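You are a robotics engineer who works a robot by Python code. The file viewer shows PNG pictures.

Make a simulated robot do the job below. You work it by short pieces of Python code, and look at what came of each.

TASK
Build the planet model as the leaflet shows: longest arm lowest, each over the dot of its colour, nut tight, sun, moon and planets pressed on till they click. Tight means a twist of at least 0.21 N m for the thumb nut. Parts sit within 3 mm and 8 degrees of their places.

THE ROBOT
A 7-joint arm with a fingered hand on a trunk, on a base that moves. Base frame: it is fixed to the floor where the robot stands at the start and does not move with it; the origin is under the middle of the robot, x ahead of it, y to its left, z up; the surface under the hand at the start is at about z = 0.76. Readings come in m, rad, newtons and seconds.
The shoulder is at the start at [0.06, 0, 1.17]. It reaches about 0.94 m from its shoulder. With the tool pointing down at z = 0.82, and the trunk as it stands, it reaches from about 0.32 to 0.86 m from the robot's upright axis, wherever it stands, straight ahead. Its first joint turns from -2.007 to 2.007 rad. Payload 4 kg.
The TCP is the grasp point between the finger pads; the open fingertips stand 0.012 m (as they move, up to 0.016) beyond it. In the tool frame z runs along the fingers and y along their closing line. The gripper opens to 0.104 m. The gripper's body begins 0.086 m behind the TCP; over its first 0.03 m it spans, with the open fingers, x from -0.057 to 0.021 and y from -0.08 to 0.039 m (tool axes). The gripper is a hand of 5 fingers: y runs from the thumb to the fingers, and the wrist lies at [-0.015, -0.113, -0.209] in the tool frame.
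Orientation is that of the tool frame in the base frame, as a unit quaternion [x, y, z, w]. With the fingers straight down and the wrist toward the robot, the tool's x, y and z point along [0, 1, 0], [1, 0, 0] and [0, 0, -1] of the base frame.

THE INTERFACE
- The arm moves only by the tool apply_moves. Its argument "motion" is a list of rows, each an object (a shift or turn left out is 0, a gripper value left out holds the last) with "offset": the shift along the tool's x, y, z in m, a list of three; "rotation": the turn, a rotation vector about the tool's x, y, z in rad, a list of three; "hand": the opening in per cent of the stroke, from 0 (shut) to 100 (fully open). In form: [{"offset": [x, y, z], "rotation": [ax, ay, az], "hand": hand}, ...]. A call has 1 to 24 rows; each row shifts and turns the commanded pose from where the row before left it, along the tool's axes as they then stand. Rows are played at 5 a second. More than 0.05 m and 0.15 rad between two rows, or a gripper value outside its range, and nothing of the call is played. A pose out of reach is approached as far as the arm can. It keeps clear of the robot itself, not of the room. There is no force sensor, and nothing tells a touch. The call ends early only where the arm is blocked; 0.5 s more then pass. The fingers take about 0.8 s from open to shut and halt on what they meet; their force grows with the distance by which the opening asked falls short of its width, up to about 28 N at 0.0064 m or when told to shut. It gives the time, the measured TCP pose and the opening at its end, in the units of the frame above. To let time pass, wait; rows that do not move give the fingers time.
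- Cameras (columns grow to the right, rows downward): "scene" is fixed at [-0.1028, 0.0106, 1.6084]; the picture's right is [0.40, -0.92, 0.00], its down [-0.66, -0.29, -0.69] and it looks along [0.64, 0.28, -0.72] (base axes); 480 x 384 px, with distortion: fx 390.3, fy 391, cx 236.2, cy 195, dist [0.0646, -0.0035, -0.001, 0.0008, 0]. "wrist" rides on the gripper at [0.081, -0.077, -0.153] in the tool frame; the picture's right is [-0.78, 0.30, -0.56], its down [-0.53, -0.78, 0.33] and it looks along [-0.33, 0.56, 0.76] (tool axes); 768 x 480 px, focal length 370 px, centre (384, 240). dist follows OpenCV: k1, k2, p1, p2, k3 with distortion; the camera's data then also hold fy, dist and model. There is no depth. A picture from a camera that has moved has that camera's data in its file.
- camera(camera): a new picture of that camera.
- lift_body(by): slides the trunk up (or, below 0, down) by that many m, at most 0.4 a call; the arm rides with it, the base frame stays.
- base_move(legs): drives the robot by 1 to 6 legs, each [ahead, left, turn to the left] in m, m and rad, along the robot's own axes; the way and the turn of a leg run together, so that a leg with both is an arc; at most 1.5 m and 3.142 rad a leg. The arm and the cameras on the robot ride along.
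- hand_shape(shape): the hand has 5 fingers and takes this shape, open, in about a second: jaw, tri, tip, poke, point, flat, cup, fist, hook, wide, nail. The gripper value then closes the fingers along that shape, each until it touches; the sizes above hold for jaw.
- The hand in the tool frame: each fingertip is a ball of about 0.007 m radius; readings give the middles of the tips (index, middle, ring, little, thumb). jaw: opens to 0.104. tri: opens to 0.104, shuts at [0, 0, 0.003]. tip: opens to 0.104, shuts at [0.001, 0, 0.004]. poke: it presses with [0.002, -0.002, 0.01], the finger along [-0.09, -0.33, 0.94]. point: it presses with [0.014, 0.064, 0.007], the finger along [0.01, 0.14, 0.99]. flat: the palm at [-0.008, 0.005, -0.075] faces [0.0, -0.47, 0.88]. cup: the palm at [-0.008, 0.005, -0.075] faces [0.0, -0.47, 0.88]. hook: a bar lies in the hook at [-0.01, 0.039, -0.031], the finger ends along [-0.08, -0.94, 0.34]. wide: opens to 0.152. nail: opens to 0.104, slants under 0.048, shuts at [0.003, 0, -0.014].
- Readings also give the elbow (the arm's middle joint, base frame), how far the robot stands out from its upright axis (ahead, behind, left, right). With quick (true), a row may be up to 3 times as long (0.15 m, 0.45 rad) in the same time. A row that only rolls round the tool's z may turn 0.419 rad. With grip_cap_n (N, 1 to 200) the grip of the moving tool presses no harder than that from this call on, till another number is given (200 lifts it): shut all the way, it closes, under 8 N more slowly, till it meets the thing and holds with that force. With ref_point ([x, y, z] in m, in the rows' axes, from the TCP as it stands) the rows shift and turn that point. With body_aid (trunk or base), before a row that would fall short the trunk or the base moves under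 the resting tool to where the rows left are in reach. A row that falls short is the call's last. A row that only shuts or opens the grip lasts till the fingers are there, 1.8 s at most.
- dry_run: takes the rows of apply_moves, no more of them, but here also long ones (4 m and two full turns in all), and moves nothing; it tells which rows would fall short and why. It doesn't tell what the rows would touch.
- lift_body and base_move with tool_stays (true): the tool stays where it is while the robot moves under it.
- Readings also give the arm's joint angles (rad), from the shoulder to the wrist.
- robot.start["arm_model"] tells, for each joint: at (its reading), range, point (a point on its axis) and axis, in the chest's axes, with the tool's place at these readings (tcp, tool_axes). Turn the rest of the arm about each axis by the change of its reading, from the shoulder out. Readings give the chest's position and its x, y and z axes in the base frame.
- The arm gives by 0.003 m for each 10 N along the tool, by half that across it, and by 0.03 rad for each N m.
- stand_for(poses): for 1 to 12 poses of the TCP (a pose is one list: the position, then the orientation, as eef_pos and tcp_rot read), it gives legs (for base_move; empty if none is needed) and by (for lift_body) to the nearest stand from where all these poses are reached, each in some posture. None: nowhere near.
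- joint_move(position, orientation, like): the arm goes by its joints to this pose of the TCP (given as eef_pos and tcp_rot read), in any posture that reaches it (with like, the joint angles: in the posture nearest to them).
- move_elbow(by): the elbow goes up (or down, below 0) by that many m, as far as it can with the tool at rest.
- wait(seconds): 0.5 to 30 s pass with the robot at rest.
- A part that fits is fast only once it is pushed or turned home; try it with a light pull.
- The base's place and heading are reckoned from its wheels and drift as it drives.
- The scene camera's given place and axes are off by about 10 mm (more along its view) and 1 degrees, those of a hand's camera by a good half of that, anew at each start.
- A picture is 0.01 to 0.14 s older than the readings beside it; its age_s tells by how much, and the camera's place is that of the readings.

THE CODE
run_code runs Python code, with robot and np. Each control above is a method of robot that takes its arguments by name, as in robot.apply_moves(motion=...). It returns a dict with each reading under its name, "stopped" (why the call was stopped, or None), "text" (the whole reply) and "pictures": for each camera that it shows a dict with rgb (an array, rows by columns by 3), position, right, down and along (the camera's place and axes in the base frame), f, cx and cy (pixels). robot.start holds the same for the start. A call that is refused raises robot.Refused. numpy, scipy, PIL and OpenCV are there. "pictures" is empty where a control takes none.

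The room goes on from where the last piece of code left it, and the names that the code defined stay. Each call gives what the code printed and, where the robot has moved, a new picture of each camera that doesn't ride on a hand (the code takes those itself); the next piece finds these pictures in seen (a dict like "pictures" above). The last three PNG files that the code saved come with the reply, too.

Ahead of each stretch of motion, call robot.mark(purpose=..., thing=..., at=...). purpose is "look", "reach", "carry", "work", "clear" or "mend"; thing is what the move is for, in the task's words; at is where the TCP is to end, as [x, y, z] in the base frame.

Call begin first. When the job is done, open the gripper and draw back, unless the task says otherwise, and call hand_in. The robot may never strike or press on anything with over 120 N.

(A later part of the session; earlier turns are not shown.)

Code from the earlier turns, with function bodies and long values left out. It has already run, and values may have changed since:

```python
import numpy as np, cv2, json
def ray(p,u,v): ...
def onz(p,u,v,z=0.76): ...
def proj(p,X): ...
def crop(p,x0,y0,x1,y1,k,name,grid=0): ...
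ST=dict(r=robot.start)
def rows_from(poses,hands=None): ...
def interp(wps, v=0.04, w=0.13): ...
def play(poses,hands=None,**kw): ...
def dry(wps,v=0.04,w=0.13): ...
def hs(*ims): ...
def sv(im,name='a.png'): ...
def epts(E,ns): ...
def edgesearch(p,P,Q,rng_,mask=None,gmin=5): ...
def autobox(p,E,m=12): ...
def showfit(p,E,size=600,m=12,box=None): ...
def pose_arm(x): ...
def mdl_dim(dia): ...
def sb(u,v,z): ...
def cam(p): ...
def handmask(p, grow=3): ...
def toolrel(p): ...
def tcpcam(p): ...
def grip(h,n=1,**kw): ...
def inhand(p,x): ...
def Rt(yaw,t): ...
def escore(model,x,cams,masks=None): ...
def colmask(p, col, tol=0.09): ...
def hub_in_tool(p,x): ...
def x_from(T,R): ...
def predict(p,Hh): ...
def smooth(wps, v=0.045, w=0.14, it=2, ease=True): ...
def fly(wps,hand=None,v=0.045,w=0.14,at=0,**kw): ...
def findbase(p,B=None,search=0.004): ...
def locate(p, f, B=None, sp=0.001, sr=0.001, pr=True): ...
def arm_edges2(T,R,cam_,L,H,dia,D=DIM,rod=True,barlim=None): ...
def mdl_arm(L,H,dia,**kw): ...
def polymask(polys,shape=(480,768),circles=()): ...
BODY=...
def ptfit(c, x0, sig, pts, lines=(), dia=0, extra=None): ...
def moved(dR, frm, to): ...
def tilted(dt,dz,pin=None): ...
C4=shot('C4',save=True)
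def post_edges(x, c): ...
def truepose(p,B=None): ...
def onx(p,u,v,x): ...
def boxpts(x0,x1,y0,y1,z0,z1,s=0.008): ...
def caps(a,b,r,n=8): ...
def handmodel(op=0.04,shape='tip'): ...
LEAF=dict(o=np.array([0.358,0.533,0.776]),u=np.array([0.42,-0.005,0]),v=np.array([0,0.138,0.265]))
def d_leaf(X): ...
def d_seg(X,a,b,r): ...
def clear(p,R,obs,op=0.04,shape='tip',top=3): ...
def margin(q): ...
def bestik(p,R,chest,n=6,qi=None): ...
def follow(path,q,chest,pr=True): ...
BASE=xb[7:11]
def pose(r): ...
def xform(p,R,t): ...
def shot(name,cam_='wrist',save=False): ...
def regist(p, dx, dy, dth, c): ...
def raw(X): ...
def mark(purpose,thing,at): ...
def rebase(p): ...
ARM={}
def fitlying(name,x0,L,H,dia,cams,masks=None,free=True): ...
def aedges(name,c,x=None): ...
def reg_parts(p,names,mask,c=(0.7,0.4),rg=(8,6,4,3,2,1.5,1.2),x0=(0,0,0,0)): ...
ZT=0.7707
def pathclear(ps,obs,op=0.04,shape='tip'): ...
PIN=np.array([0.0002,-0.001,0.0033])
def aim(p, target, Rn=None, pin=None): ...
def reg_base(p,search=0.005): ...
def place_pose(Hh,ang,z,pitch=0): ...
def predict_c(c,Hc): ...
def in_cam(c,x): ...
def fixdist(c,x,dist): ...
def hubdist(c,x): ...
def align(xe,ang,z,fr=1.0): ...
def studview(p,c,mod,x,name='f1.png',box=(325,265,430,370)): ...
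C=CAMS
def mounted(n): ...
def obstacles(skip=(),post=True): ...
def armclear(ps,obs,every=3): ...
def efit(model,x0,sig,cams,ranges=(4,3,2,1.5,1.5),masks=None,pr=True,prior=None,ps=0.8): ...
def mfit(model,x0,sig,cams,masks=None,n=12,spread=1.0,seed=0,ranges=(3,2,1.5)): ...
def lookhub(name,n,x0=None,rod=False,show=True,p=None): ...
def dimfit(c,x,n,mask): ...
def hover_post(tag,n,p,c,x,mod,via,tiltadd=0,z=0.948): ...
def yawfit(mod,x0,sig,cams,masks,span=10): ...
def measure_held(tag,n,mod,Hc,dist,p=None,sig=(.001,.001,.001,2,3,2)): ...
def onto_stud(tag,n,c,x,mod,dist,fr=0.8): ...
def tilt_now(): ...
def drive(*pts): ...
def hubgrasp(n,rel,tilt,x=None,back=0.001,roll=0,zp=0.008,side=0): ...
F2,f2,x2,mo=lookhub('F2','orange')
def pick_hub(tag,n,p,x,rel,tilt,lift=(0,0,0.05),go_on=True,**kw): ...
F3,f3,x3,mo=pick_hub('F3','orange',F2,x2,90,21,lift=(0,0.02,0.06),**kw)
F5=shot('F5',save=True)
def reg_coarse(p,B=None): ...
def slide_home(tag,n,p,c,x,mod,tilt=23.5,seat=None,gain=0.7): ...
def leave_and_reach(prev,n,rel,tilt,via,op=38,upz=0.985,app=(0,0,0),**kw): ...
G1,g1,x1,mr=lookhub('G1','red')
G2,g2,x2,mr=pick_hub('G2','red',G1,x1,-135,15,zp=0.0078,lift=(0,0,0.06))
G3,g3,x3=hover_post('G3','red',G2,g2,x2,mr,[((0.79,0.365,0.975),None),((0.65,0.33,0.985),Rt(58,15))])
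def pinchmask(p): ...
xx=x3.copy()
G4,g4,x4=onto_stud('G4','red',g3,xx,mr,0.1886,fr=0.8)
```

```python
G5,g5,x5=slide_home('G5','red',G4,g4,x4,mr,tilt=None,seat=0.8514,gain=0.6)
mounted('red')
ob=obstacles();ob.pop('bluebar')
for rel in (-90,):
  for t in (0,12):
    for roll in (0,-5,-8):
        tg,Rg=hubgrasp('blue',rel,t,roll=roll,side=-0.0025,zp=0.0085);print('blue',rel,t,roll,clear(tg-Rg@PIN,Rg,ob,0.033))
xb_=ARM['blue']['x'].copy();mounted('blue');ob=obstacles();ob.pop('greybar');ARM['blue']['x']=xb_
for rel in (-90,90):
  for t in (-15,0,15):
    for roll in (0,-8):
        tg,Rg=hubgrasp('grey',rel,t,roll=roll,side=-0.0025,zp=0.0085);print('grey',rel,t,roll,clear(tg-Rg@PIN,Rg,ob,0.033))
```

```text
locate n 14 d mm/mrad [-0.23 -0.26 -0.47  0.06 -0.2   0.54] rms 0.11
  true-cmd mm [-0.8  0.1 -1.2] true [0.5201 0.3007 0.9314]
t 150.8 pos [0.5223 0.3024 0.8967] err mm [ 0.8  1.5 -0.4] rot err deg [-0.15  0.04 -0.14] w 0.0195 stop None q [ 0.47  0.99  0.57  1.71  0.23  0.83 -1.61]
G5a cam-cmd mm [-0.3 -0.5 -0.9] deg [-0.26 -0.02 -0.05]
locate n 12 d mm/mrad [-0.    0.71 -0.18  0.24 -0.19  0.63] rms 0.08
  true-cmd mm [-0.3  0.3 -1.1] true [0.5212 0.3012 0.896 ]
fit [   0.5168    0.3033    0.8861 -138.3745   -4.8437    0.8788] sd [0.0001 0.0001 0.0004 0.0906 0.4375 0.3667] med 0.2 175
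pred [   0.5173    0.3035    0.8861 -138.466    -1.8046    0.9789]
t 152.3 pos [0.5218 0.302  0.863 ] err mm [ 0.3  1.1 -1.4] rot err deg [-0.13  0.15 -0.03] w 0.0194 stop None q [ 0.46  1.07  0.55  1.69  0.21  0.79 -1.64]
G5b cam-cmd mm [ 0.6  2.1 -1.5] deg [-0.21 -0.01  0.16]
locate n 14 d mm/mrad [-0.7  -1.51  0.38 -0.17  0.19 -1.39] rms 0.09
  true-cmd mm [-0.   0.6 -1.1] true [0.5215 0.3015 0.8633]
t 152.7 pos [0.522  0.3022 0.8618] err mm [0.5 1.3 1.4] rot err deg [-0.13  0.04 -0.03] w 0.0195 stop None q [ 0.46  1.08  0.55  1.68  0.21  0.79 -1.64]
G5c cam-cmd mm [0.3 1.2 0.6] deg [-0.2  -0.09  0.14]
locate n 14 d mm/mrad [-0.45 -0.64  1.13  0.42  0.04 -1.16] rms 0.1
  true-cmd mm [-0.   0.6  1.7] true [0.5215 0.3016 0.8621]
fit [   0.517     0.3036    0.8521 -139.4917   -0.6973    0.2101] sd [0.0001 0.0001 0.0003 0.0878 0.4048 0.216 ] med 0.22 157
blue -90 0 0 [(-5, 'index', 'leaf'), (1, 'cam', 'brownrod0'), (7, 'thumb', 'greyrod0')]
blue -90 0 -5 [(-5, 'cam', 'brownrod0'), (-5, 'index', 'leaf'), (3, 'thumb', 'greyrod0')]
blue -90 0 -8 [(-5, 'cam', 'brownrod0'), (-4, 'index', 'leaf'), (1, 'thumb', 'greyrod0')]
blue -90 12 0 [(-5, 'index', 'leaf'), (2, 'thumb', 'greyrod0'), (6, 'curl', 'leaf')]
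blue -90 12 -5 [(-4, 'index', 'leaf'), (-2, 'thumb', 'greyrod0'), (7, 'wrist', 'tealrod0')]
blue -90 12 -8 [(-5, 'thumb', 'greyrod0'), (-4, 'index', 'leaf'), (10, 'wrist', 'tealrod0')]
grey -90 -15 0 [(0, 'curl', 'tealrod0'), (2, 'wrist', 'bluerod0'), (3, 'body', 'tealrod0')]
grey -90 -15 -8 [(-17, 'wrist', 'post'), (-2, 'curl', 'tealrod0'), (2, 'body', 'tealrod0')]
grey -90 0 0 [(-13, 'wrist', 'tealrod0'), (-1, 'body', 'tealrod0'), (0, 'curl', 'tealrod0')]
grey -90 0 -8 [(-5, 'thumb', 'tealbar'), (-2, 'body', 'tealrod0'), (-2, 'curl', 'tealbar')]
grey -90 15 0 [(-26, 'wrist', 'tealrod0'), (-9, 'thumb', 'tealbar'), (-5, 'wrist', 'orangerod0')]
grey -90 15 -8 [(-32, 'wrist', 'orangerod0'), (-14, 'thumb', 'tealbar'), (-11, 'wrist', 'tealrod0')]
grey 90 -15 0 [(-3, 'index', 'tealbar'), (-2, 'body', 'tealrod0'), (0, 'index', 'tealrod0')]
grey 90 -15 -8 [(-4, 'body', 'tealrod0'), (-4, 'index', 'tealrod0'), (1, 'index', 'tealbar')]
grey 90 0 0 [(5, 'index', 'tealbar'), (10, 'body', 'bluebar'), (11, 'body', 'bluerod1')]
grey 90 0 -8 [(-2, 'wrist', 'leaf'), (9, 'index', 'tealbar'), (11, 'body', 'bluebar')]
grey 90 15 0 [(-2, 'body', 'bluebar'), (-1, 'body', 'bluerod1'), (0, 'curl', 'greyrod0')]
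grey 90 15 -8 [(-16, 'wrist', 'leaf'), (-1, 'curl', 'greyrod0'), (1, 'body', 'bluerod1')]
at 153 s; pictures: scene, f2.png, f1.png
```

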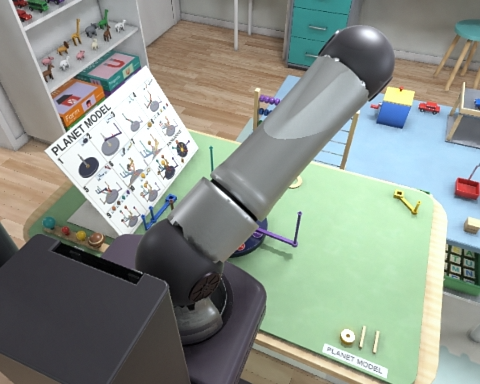

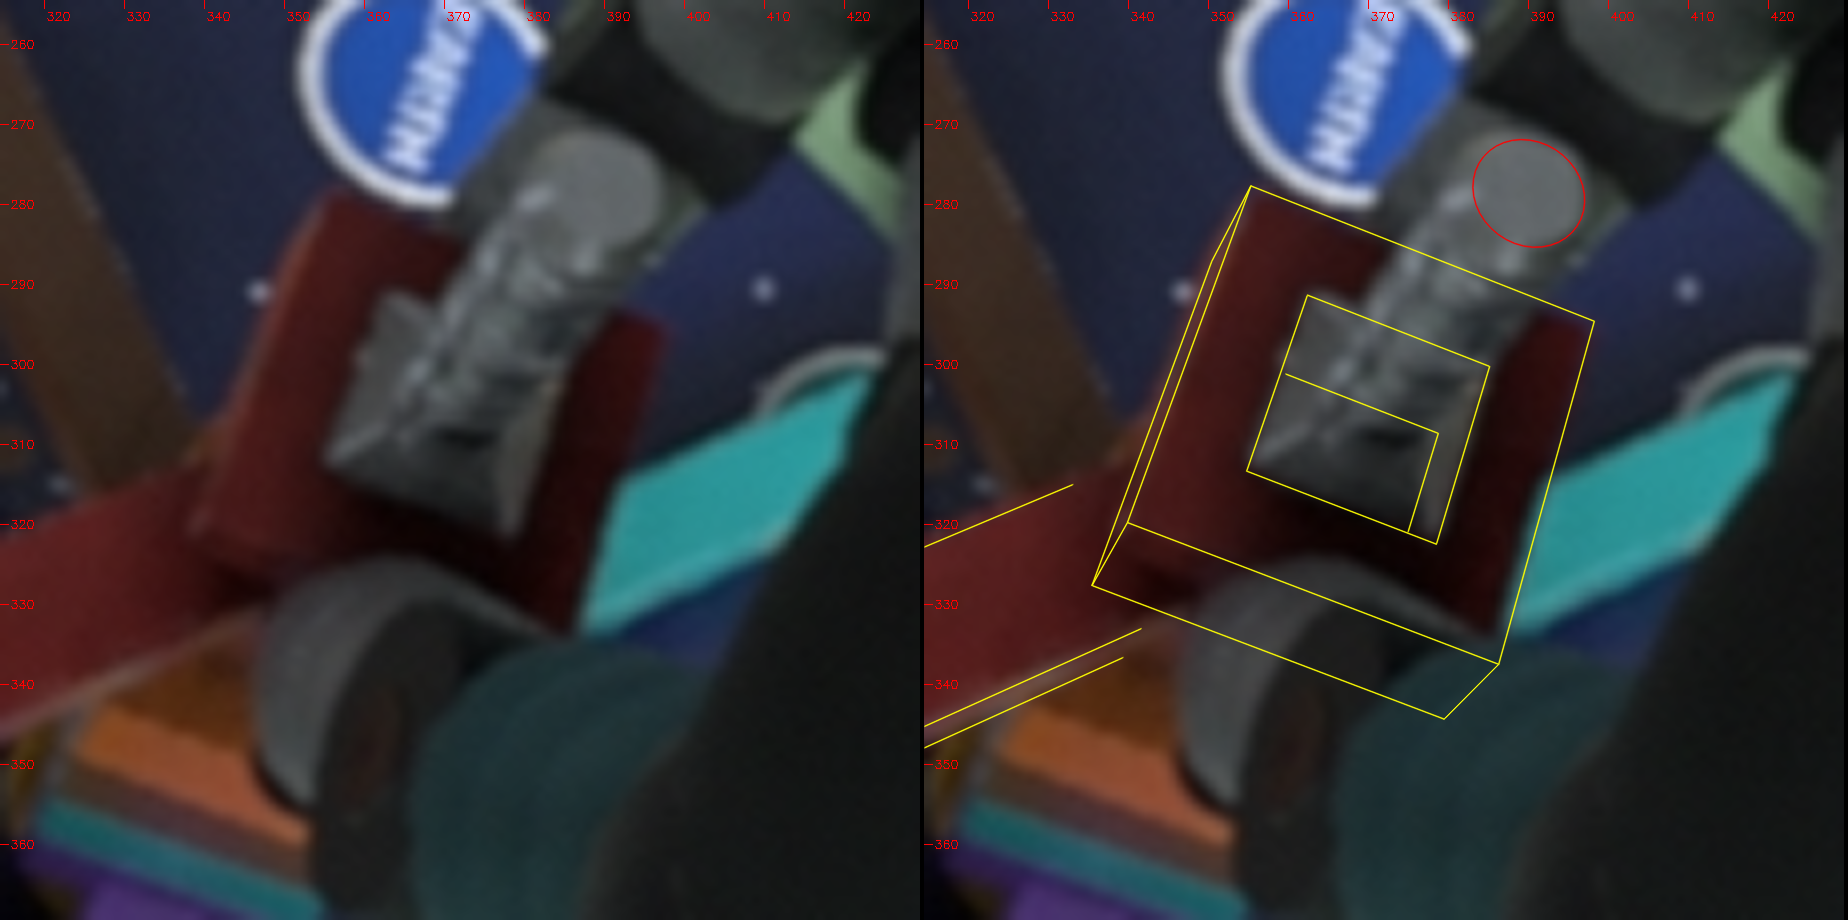

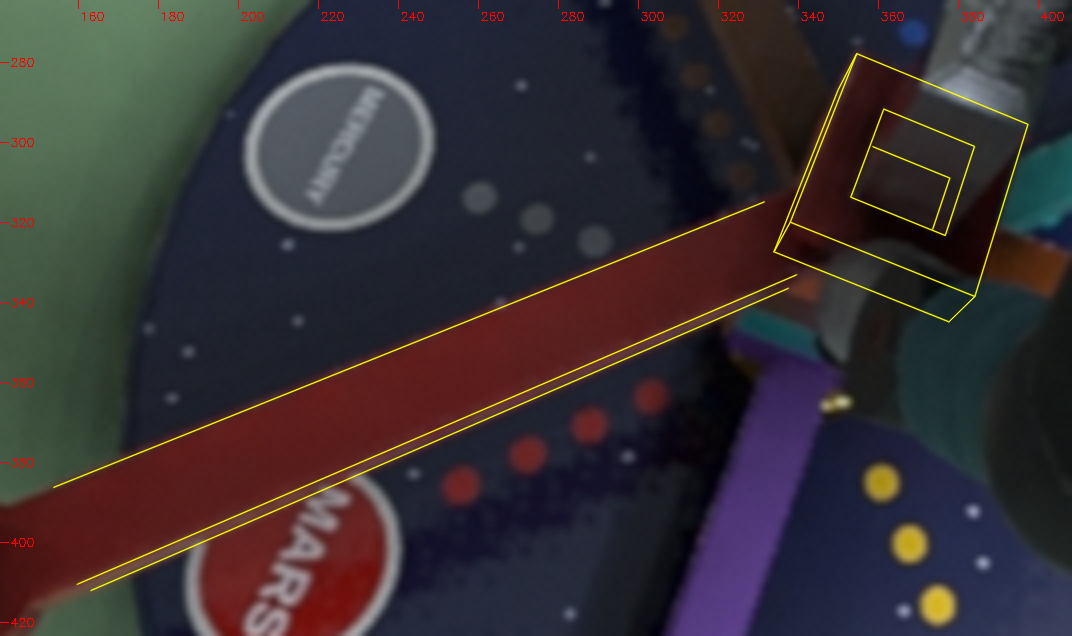

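```python
p=F2;c=cam(p);tp,tR=tcpcam(p);print(p['r']['fingertips'])
def tool_pt(u,v,x=0):
    o=tR.T@(c['position']-tp);d=tR.T@ray(c,u,v);t=(x-o[0])/d[0];return (o+t*d).round(4),round(t/370*1e3,3)
for nm,(u,v,x) in dict(thumbtip=(352,361,0),thumb_ip=(362,372,0),teal=(382,379,0),mcp=(412,390,0),meta=(460,355,0),base=(505,335,0),idxtip=(384,275,0.0005),dip=(401,255,0.002),pip=(428,224,0.005),imcp=(487,192,0.009),mid_dip=(420,297,-0.009),mid_pip=(440,250,-0.009)).items(): print(nm,tool_pt(u,v,x))
print('leaflet foot',onz(C['L1'],282,250,ZT),onz(cam(F5),150,236,ZT),onz(cam(F5),301,155,ZT))
sv(hs(crop(F5,110,210,210,300,8,None,10),crop(C4,0,150,130,270,6,None,10)),'f1.png')
```

```text
[[0.0004, 0.0247, 0.0043], [-0.0088, -0.0042, -0.0469], [-0.0243, -0.0077, -0.0548], [-0.0353, -0.008, -0.0622], [-0.0005, -0.0262, 0.0033]]
thumbtip (array([ 0.    , -0.0229,  0.0077]), np.float64(0.504))
thumb_ip (array([ 0.    , -0.0292, -0.0056]), np.float64(0.468))
teal (array([ 0.    , -0.0333, -0.0238]), np.float64(0.424))
mcp (array([ 0.    , -0.0383, -0.0453]), np.float64(0.374))
meta (array([ 0.    , -0.0278, -0.0659]), np.float64(0.34))
base (array([ 0.    , -0.0235, -0.0832]), np.float64(0.314))
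idxtip (array([0.0005, 0.0254, 0.0049]), np.float64(0.546))
dip (array([ 0.002 ,  0.0325, -0.0095]), np.float64(0.525))
pip (array([ 0.005 ,  0.0408, -0.0319]), np.float64(0.492))
imcp (array([ 0.009 ,  0.0335, -0.0743]), np.float64(0.404))
mid_dip (array([-0.009 ,  0.0102, -0.0207]), np.float64(0.485))
mid_pip (array([-0.009 ,  0.0361, -0.0269]), np.float64(0.509))
leaflet foot [0.5684 0.5375 0.7707] [0.5558 0.5371 0.7707] [0.7813 0.534  0.7707]
at 153 s; pictures: f1.png
```

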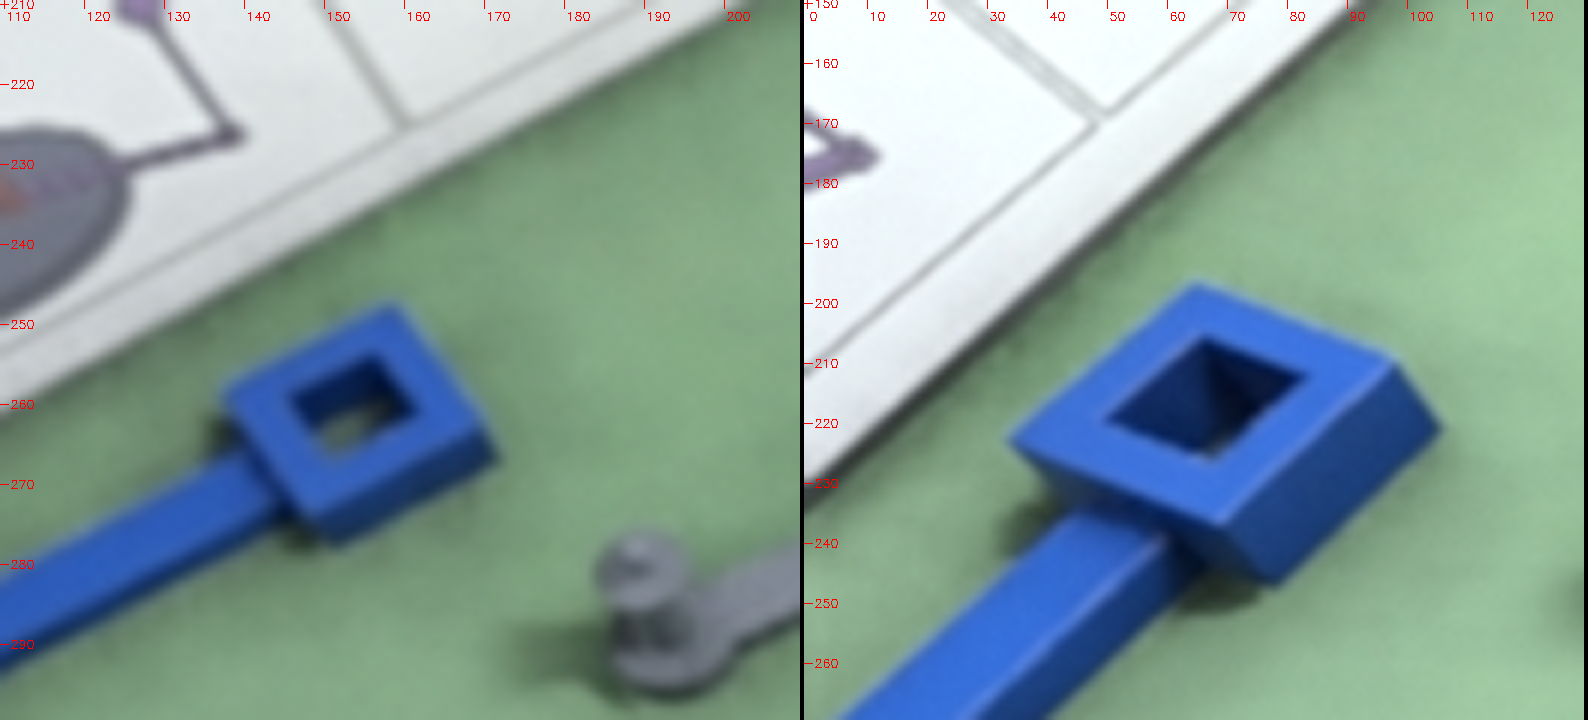

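```python
print([onz(C['C4'],45,190,z) for z in (0.775,0.779)],[onz(cam(F5),150,236,z) for z in (0.775,0.779)])
LEAF.update(o=np.array([0.358,0.5335,0.777]),u=np.array([0.42,-0.002,0]),v=np.array([0,0.147,0.256]))
def handmodel(op=0.04,shape='tip'):
    y=op/2+0.008;d=y-0.025;P={}
    P['body']=boxpts(-0.057,0.021,-0.055,0.039,-0.116,-0.078)
    I=[[0.0005,y,0.004],[0.002,0.0325+d*.8,-0.0095],[0.005,0.0408+d*.45,-0.032],[0.009,0.031,-0.078]]
    P['index']=np.vstack([caps(I[0],I[1],0.007,4),caps(I[1],I[2],0.0078,5),caps(I[2],I[3],0.009)])
    if shape=='tri': P['index']=np.vstack([P['index']+[0.007,0,0,0],P['index']+[-0.011,0,0,0]])
    T=[[0,-y,0.003],[0,-0.034-d*.75,-0.024],[0,-0.039-d*.5,-0.045],[0.002,-0.035,-0.09]]
    P['thumb']=np.vstack([caps(T[0],T[1],0.0085,6),caps(T[1],T[2],0.0115,5),caps(T[2],T[3],0.017)])
    P['curl']=np.vstack([boxpts(-0.052,-0.018,-0.012,0.04,-0.08,-0.034)]+([boxpts(-0.018,-0.002,-0.01,0.042,-0.08,-0.025)] if shape=='tip' else []))
    P['wrist']=np.vstack([caps([-0.015,-0.035,-0.115],[-0.015,-0.08,-0.165],0.04),caps([-0.015,-0.09,-0.18],[-0.015,-0.113,-0.209],0.052)])
    P['cam']=np.vstack([[[0.087,-0.084,-0.162,0.028]],caps([0.08,-0.085,-0.165],[0,-0.095,-0.185],0.01)])
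    return P
kwb=dict(roll=-2,side=-0.002,zp=0.0082,back=-0.0005)
ob=obstacles();ob.pop('bluebar')
for t in (5,8,11):
    tg,Rg=hubgrasp('blue',-90,t,**kwb);print(t,clear(tg-Rg@PIN,Rg,ob,0.033,top=4))
```

```text
[array([0.5576, 0.5316, 0.775 ]), array([0.5554, 0.5276, 0.779 ])] [array([0.5553, 0.5342, 0.775 ]), array([0.5548, 0.5315, 0.779 ])]
5 [(-1, 'index', 'leaf'), (4, 'thumb', 'greyrod0'), (7, 'curl', 'leaf'), (14, 'cam', 'brownrod0')]
8 [(-1, 'index', 'leaf'), (3, 'thumb', 'greyrod0'), (7, 'curl', 'leaf'), (16, 'thumb', 'greybar')]
11 [(-1, 'index', 'leaf'), (2, 'thumb', 'greyrod0'), (6, 'curl', 'leaf'), (11, 'wrist', 'tealrod0')]
at 153 s; pictures: none, as the robot has not moved
```

```python
LEAF['o']=np.array([0.358,0.5365,0.7755]);LEAF['v']=np.array([0,0.146,0.258])
kwb=dict(roll=-2.5,side=-0.002,zp=0.0082,back=-0.0005)
mounted('red');tg,Rg=hubgrasp('blue',-90,6,**kwb);pg=tg-Rg@PIN
wp=[(np.r_[ST['p'][:2],0.98],None),((0.538,0.46,0.975),Rg),(pg+[0,-0.004,0.10],Rg),(pg+[0,-0.001,0.026],Rg)]
ps=smooth(wp);ob=obstacles();ob.pop('bluebar');print(len(ps),[clear(a,b,ob,0.036,top=1)[0] for a,b in ps],armclear(ps+[(pg,Rg)],ob));dry(wp+[(pg,Rg)])
```

```text
11 [(9, 'curl', 'post'), (11, 'index', 'post'), (23, 'thumb', 'post'), (38, 'thumb', 'post'), (68, 'thumb', 'post'), (85, 'curl', 'tealrod0'), (74, 'curl', 'tealrod0'), (59, 'body', 'tealrod0'), (41, 'body', 'tealrod0'), (19, 'thumb', 'greyrod0'), (13, 'thumb', 'greyrod0')] ([(41, 'post', 11), (43, 'tealrod0', 11)], 'joint margin', np.float64(0.89), array([ 0.1 ,  1.33,  0.65,  1.57,  0.25,  0.29, -1.62]))
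every row is in reach
fingertips at the last pose, as now bent (base frame): [[0.544, 0.516, 0.779], [0.557, 0.492, 0.839], [0.575, 0.489, 0.843], [0.587, 0.487, 0.848], [0.541, 0.484, 0.778]]
at 153 s; pictures: scene
```

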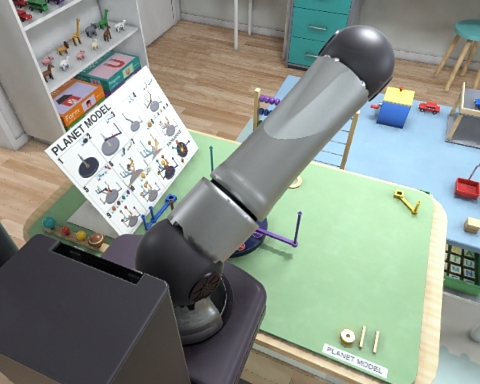

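```python
mark('clear','red arm',np.r_[ST['p'][:2],0.98]);grip(36)
mark('reach','blue arm',pg);ps=smooth(wp,v=0.04);hs_=[None]*len(ps);hs_[5]=34;r=play(ps,hs_)
print(r['elbow'],armclear([(ST['p'],ST['R']),(pg,Rg)],ob))
H1,h1,x1,mbl=lookhub('H1','blue');sv(crop(H1,250,180,520,480,4,None,20),'f2.png')
```

```text
t 154.2 pos [0.5216 0.303  0.8582] err mm [ 0.1  2.1 -2.2] rot err deg [-0.25 -0.07 -0.01] w 0.0401 stop None q [ 0.46  1.08  0.55  1.69  0.21  0.78 -1.64]
t 157.9 pos [0.5418 0.4989 0.8089] err mm [1.2 1.2 0.5] rot err deg [0.15 0.05 0.19] w 0.0335 stop None q [ 0.11  1.26  0.66  1.61  0.24  0.31 -1.59]
[0.4766, 0.1691, 1.2755] ([(41, 'post', 1), (43, 'tealrod0', 1)], 'joint margin', np.float64(1.04), array([ 0.11,  1.33,  0.65,  1.58,  0.23,  0.29, -1.61]))
H1 cam-cmd mm [ 0.8  1.6 -0.2] deg [-0.04 -0.05  0.09]
scores [127, 126, 126, 126, 126]
fit [  0.54     0.5009   0.7711 175.2687  -0.0027  -0.0016] sd [0.0001 0.0001 0.0003 0.0715 0.025  0.025 ] med 0.12 203
pinch-hub mm [ 0.8 -2.3 33.8]
at 158 s; pictures: scene, f1.png, f2.png
```

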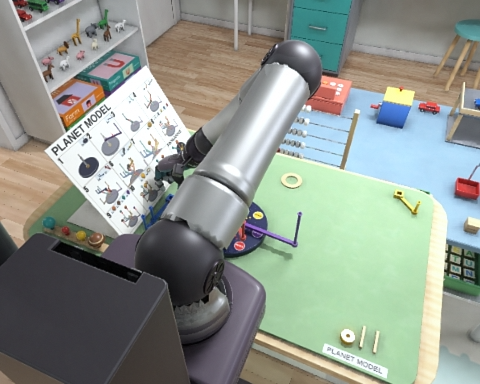

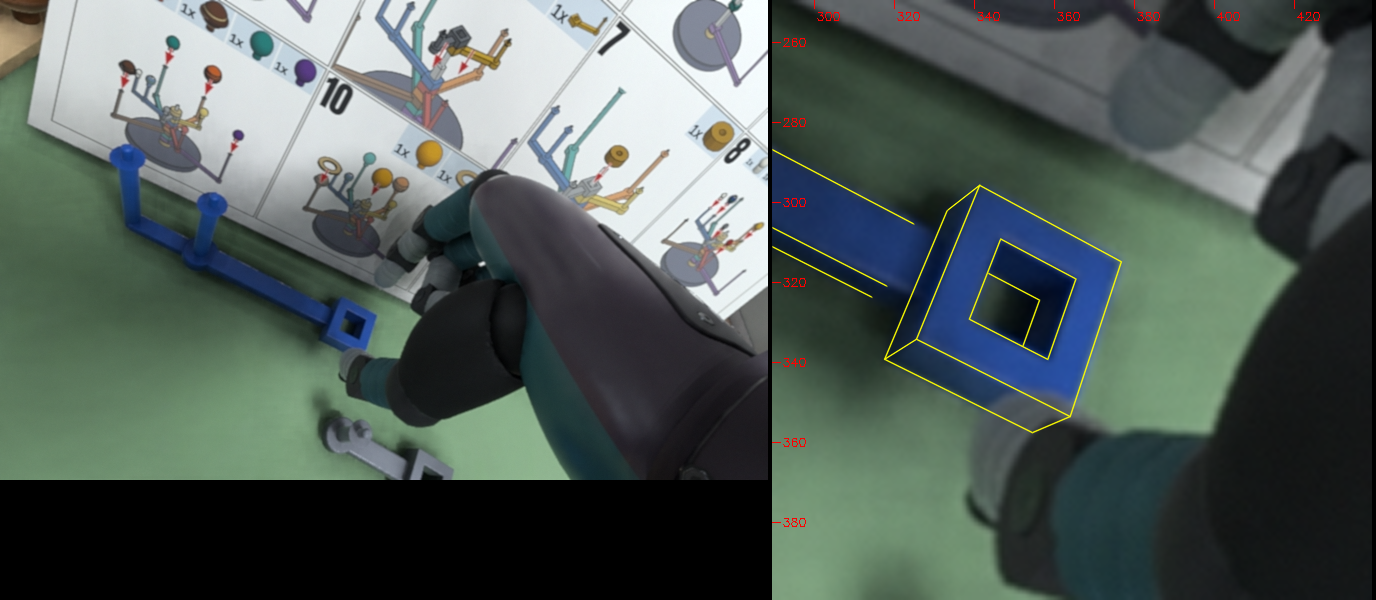

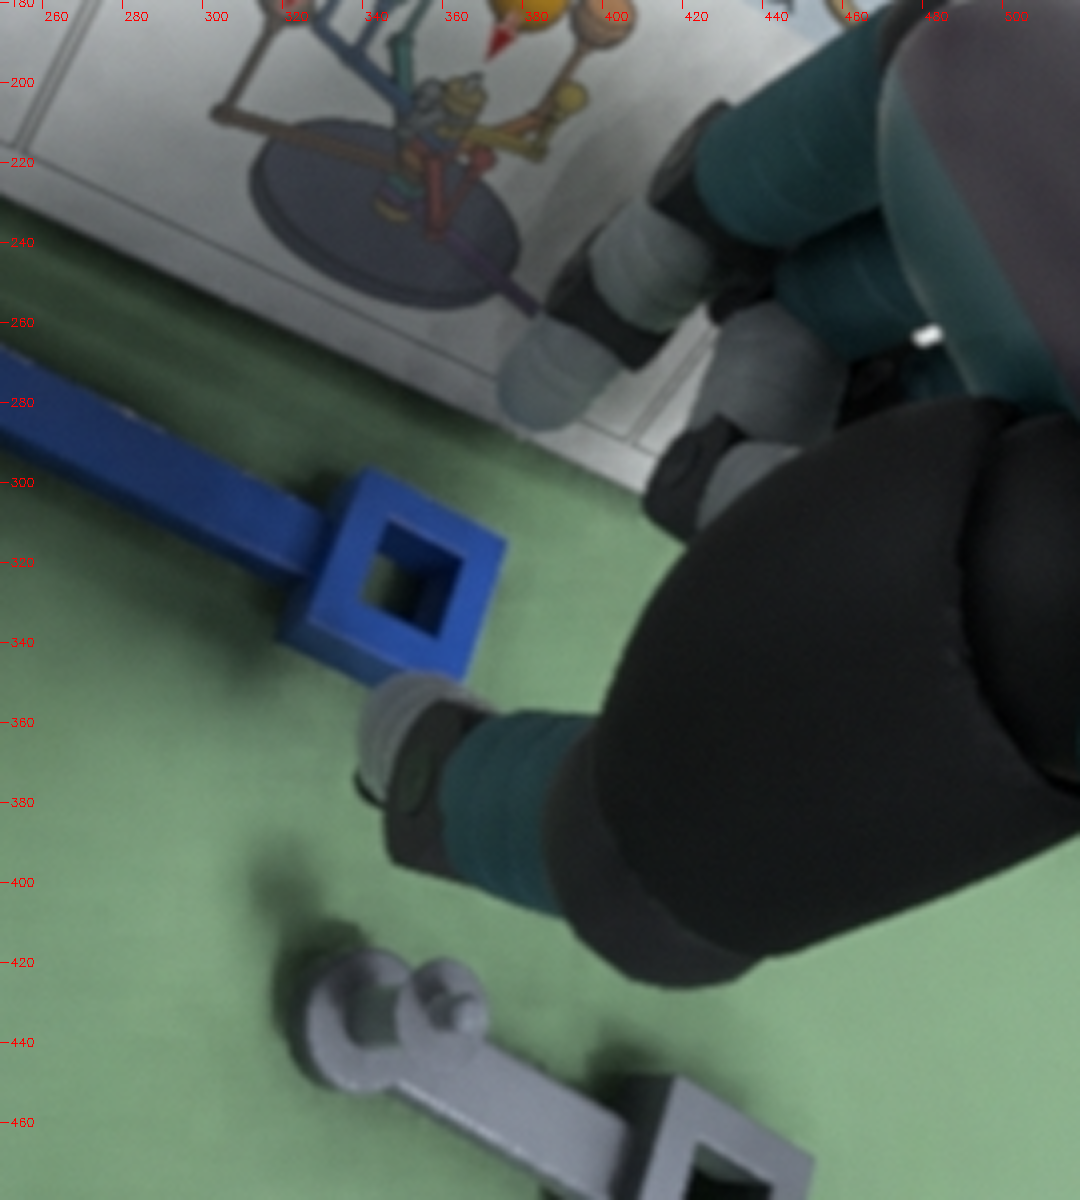

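```python
print('leaf edge',onz(h1,380,289,0.775),onz(h1,260,234,0.775))
PM=pinchmask(F3)
H2,h2,x2,mbl=pick_hub('H2','blue',H1,x1,-90,6,lift=(0,-0.002,0.06),**kwb)
PM=pinchmask(H2);mbl=mdl_arm(0.0868,0.0539,0,rod=True)
x2=efit(mbl,x2,[.001,.001,.001,2,3,3],[h2],masks=[PM]);print(inhand(H2,x2),hubdist(h2,x2));sv(showfit(h2,mbl(x2,h2['position']),1000),'f2.png')
```

```text
leaf edge [0.5542 0.5326 0.775 ] [0.4752 0.5321 0.775 ]
t 159.0 pos [0.5408 0.4985 0.7827] err mm [ 1.6  0.4 -0.1] rot err deg [0.02 0.18 0.01] w 0.0335 stop None q [ 0.11  1.32  0.66  1.59  0.23  0.28 -1.61]
H2a cam-cmd mm [ 1.9  1.9 -0.3] deg [-0.02 -0.03  0.07]
scores [118, 118, 118, 118, 118]
fit [  0.5408   0.5012   0.7711 175.3684  -0.0061  -0.0041] sd [0.0001 0.0001 0.0003 0.0628 0.025  0.0249] med 0.14 225
pinch-hub mm [-0.4 -2.   8.1]
left to go [-0.3  0.1  0.1] [[-0.0015, 0.0251, 0.004], [-0.0075, -0.0029, -0.0472], [-0.0251, -0.0075, -0.0547], [-0.0363, -0.0082, -0.0601], [0.0, -0.0268, 0.0028]]
t 160.4 pos [0.5409 0.4985 0.7822] err mm [ 1.7  0.4 -0.6] rot err deg [0.02 0.18 0.01] w 0.0148 stop None q [ 0.11  1.33  0.66  1.59  0.23  0.28 -1.61]
[[0.0002, 0.0144, 0.0039], [-0.0083, -0.0031, -0.052], [-0.0243, -0.0067, -0.0612], [-0.0358, -0.0071, -0.0671], [0.0003, -0.0172, 0.0025]]
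t 162.0 pos [0.5402 0.4986 0.8423] err mm [ 1.   2.5 -0.5] rot err deg [ 0.    0.07 -0.1 ] w 0.0148 stop None q [ 0.12  1.17  0.68  1.67  0.25  0.33 -1.53]
H2b cam-cmd mm [-0.5  2.4 -0.5] deg [0.03 0.09 0.04]
scores [99, 99, 99, 98, 98]
fit [  0.539    0.499    0.8308 175.1863   3.3829  -1.9438] sd [0.0001 0.0001 0.0003 0.2101 0.407  0.3732] med 0.16 155
in hand (array([-0.0015,  0.    ,  0.0114]), array([ 1.6525, -3.5337,  0.0574])) dist 0.18949532686716206 [[0.0002, 0.0144, 0.0039], [-0.0095, -0.0019, -0.0593], [-0.025, -0.006, -0.0663], [-0.0371, -0.0059, -0.0705], [0.0003, -0.0172, 0.0025]]
fit [  0.5392   0.4991   0.8305 174.9715   3.7864  -1.7188] sd [0.0001 0.0001 0.0001 0.1316 0.2431 0.2195] med 0.18 190
(array([-0.0017,  0.0001,  0.0118]), array([ 1.3797, -3.9222,  0.0568])) 0.18993332752610395
at 162 s; pictures: scene, f1.png, f2.png
```

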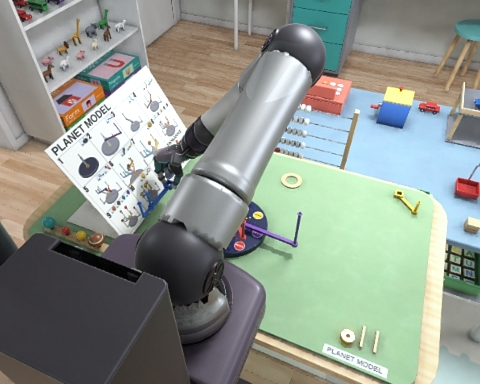

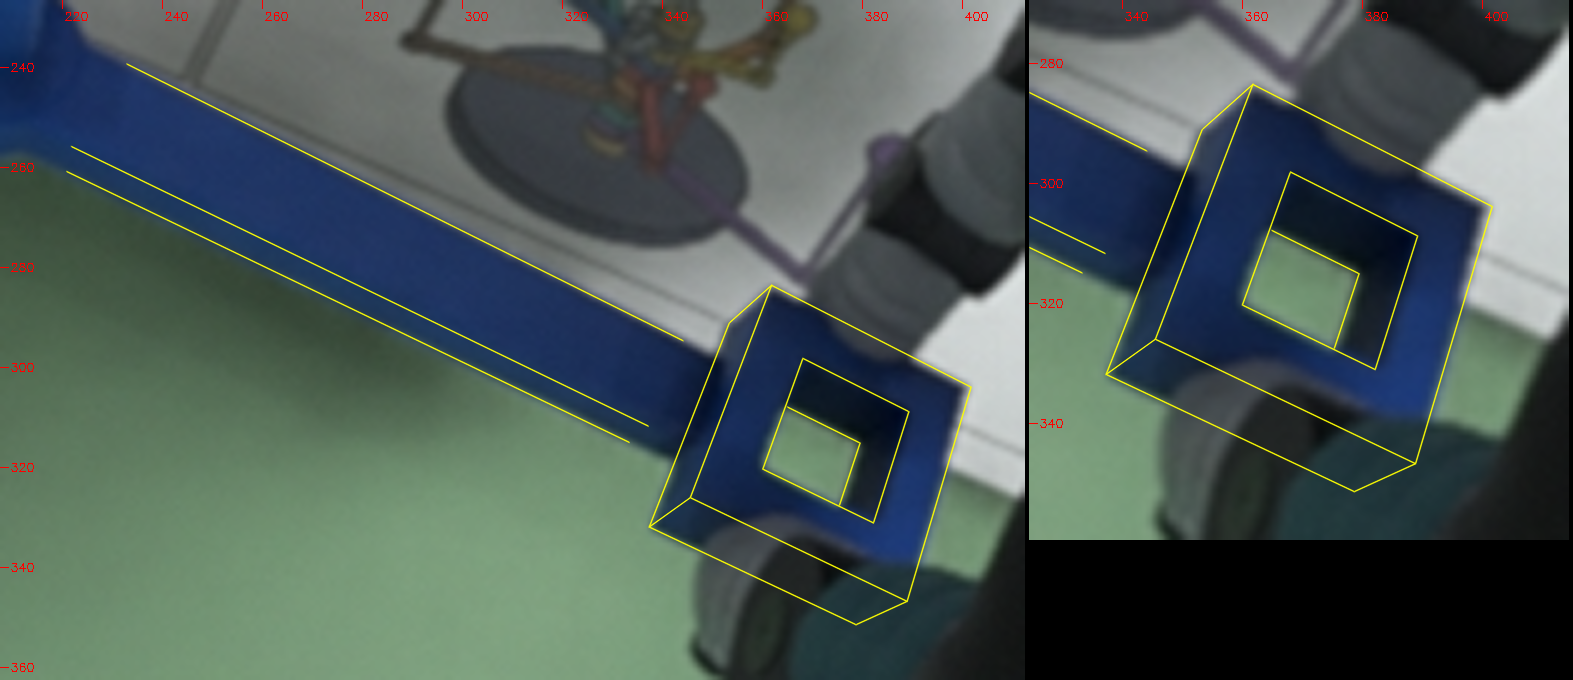

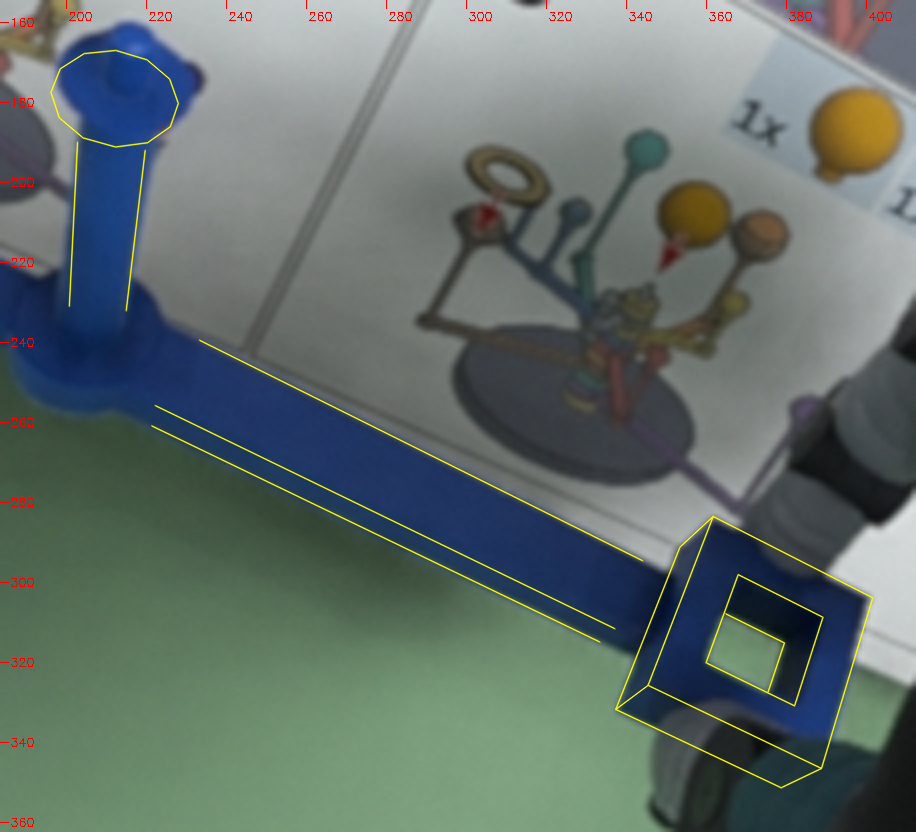

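```python
x2=efit(mbl,x2+[0,0,0,0,-1,-1.5],[.001,.001,.001,2,3,3],[h2],masks=[PM],ranges=(5,4,3,2,1.5));print(hubdist(h2,x2))
H3,h3,x3=hover_post('H3','blue',H2,h2,x2,mbl,[((0.539,0.495,0.97),None),((0.528,0.39,0.985),Rt(40,8))])
```

```text
fit [  0.5392   0.4991   0.8304 174.9763   3.7642  -1.7569] sd [0.0001 0.0001 0.0001 0.1279 0.2356 0.2027] med 0.18 191
0.18996974929279697
place yaw/tilt [ 3.4573  9.8598 -0.792 ] up in tool [ 0.1712  0.0136 -0.9851]
15 [(17, 'thumb', 'post', 14), (30, 'thumb', 'post', 13)] ([(101, 'post', 0), (110, 'tealrod0', 0)], 'joint margin', np.float64(0.27), array([ 0.57,  0.59,  0.85,  2.38,  0.77, -0.52, -0.69]))
t 165.8 pos [0.5166 0.3027 0.9602] err mm [-0.3  0.5  0.8] rot err deg [-0.09  0.09  0.28] w 0.0148 stop None q [ 0.64  0.64  0.94  2.38  0.82 -0.56 -0.78]
H3 cam-cmd mm [-1.6 -1.  -0.9] deg [-0.16  0.28  0.28]
locate n 13 d mm/mrad [ 0.06  0.71  0.18  0.1  -0.03  0.45] rms 0.12
  true-cmd mm [-1.5 -0.2 -0.7] true [0.5154 0.302  0.9587]
scores [104, 103, 103, 99, 99]
fit [ 0.5158  0.3034  0.9471 84.9507 -1.8769 -0.4978] sd [0.0001 0.0001 0.0001 0.1199 0.2475 0.1656] med 0.21 162
dist 0.1894719544612505 0.18996974929279697
hub [ 0.516   0.3033  0.9467 84.9507 -1.8769 -0.4978] off mm [-1.3 -0.3] yaw off -1.293260693070323
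at 166 s; pictures: scene, f1.png
```

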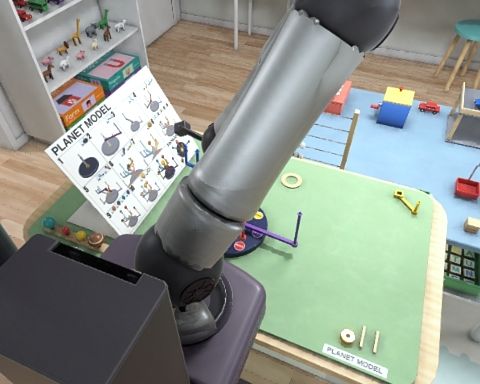

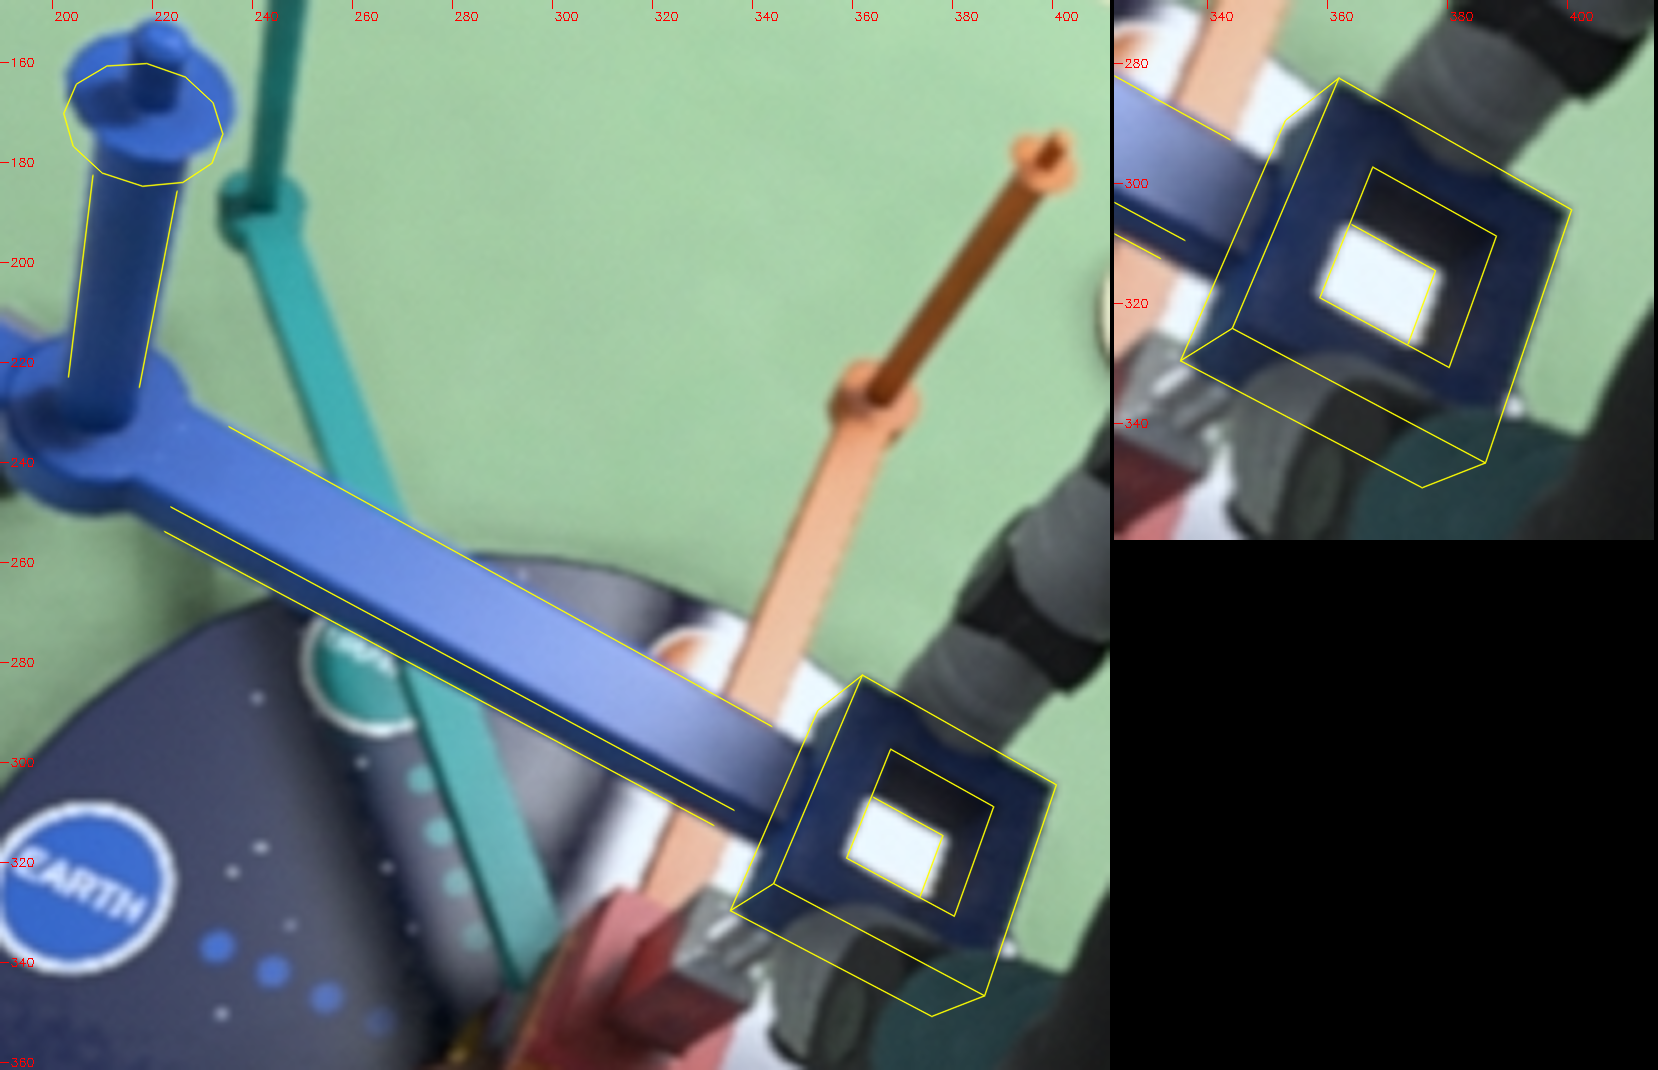

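```python
xx=efit(mbl,x3+[0,0,0,0,0,-2.3],[.001,.001,.001,2,3,3],[h3],masks=[PM],ranges=(2,1.5,1.2));print(hubdist(h3,xx));xx=fixdist(h3,xx,0.1895)
xx[:2]-=(xx[:2]-BASE[:2])*0.4
H4,h4,x4=onto_stud('H4','blue',h3,xx,mbl,0.1895,fr=0.9)
```

```text
fit [ 0.5161  0.3033  0.9467 84.9939 -1.7596 -1.1601] sd [0.0001 0.0001 0.0001 0.1181 0.2302 0.2258] med 0.2 161
0.1899346767758973
t 167.1 pos [0.5169 0.3036 0.9335] err mm [-1.2  0.9 -0.9] rot err deg [-0.2   0.04 -0.09] w 0.0148 stop None q [ 0.57  0.73  0.88  2.36  0.78 -0.62 -0.79]
H4 cam-cmd mm [-0.8  1.6 -1.4] deg [-0.14  0.12  0.08]
locate n 13 d mm/mrad [-0.03 -0.72  1.74 -0.4  -0.07 -0.59] rms 0.11
  true-cmd mm [-0.8  0.8  0.4] true [0.5172 0.3035 0.9348]
scores [104, 104, 104, 103, 103]
fit [ 0.5176  0.3048  0.9229 86.1988 -1.3992  0.4111] sd [0.0001 0.0001 0.0001 0.1218 0.2273 0.2307] med 0.18 166
dist 0.18974828416318285 0.1895
hub [ 0.5175  0.3049  0.9231 86.1988 -1.3992  0.4111] off mm [0.2 1.3] yaw off -0.045103062904161106
at 167 s; pictures: scene, f1.png, f2.png
```

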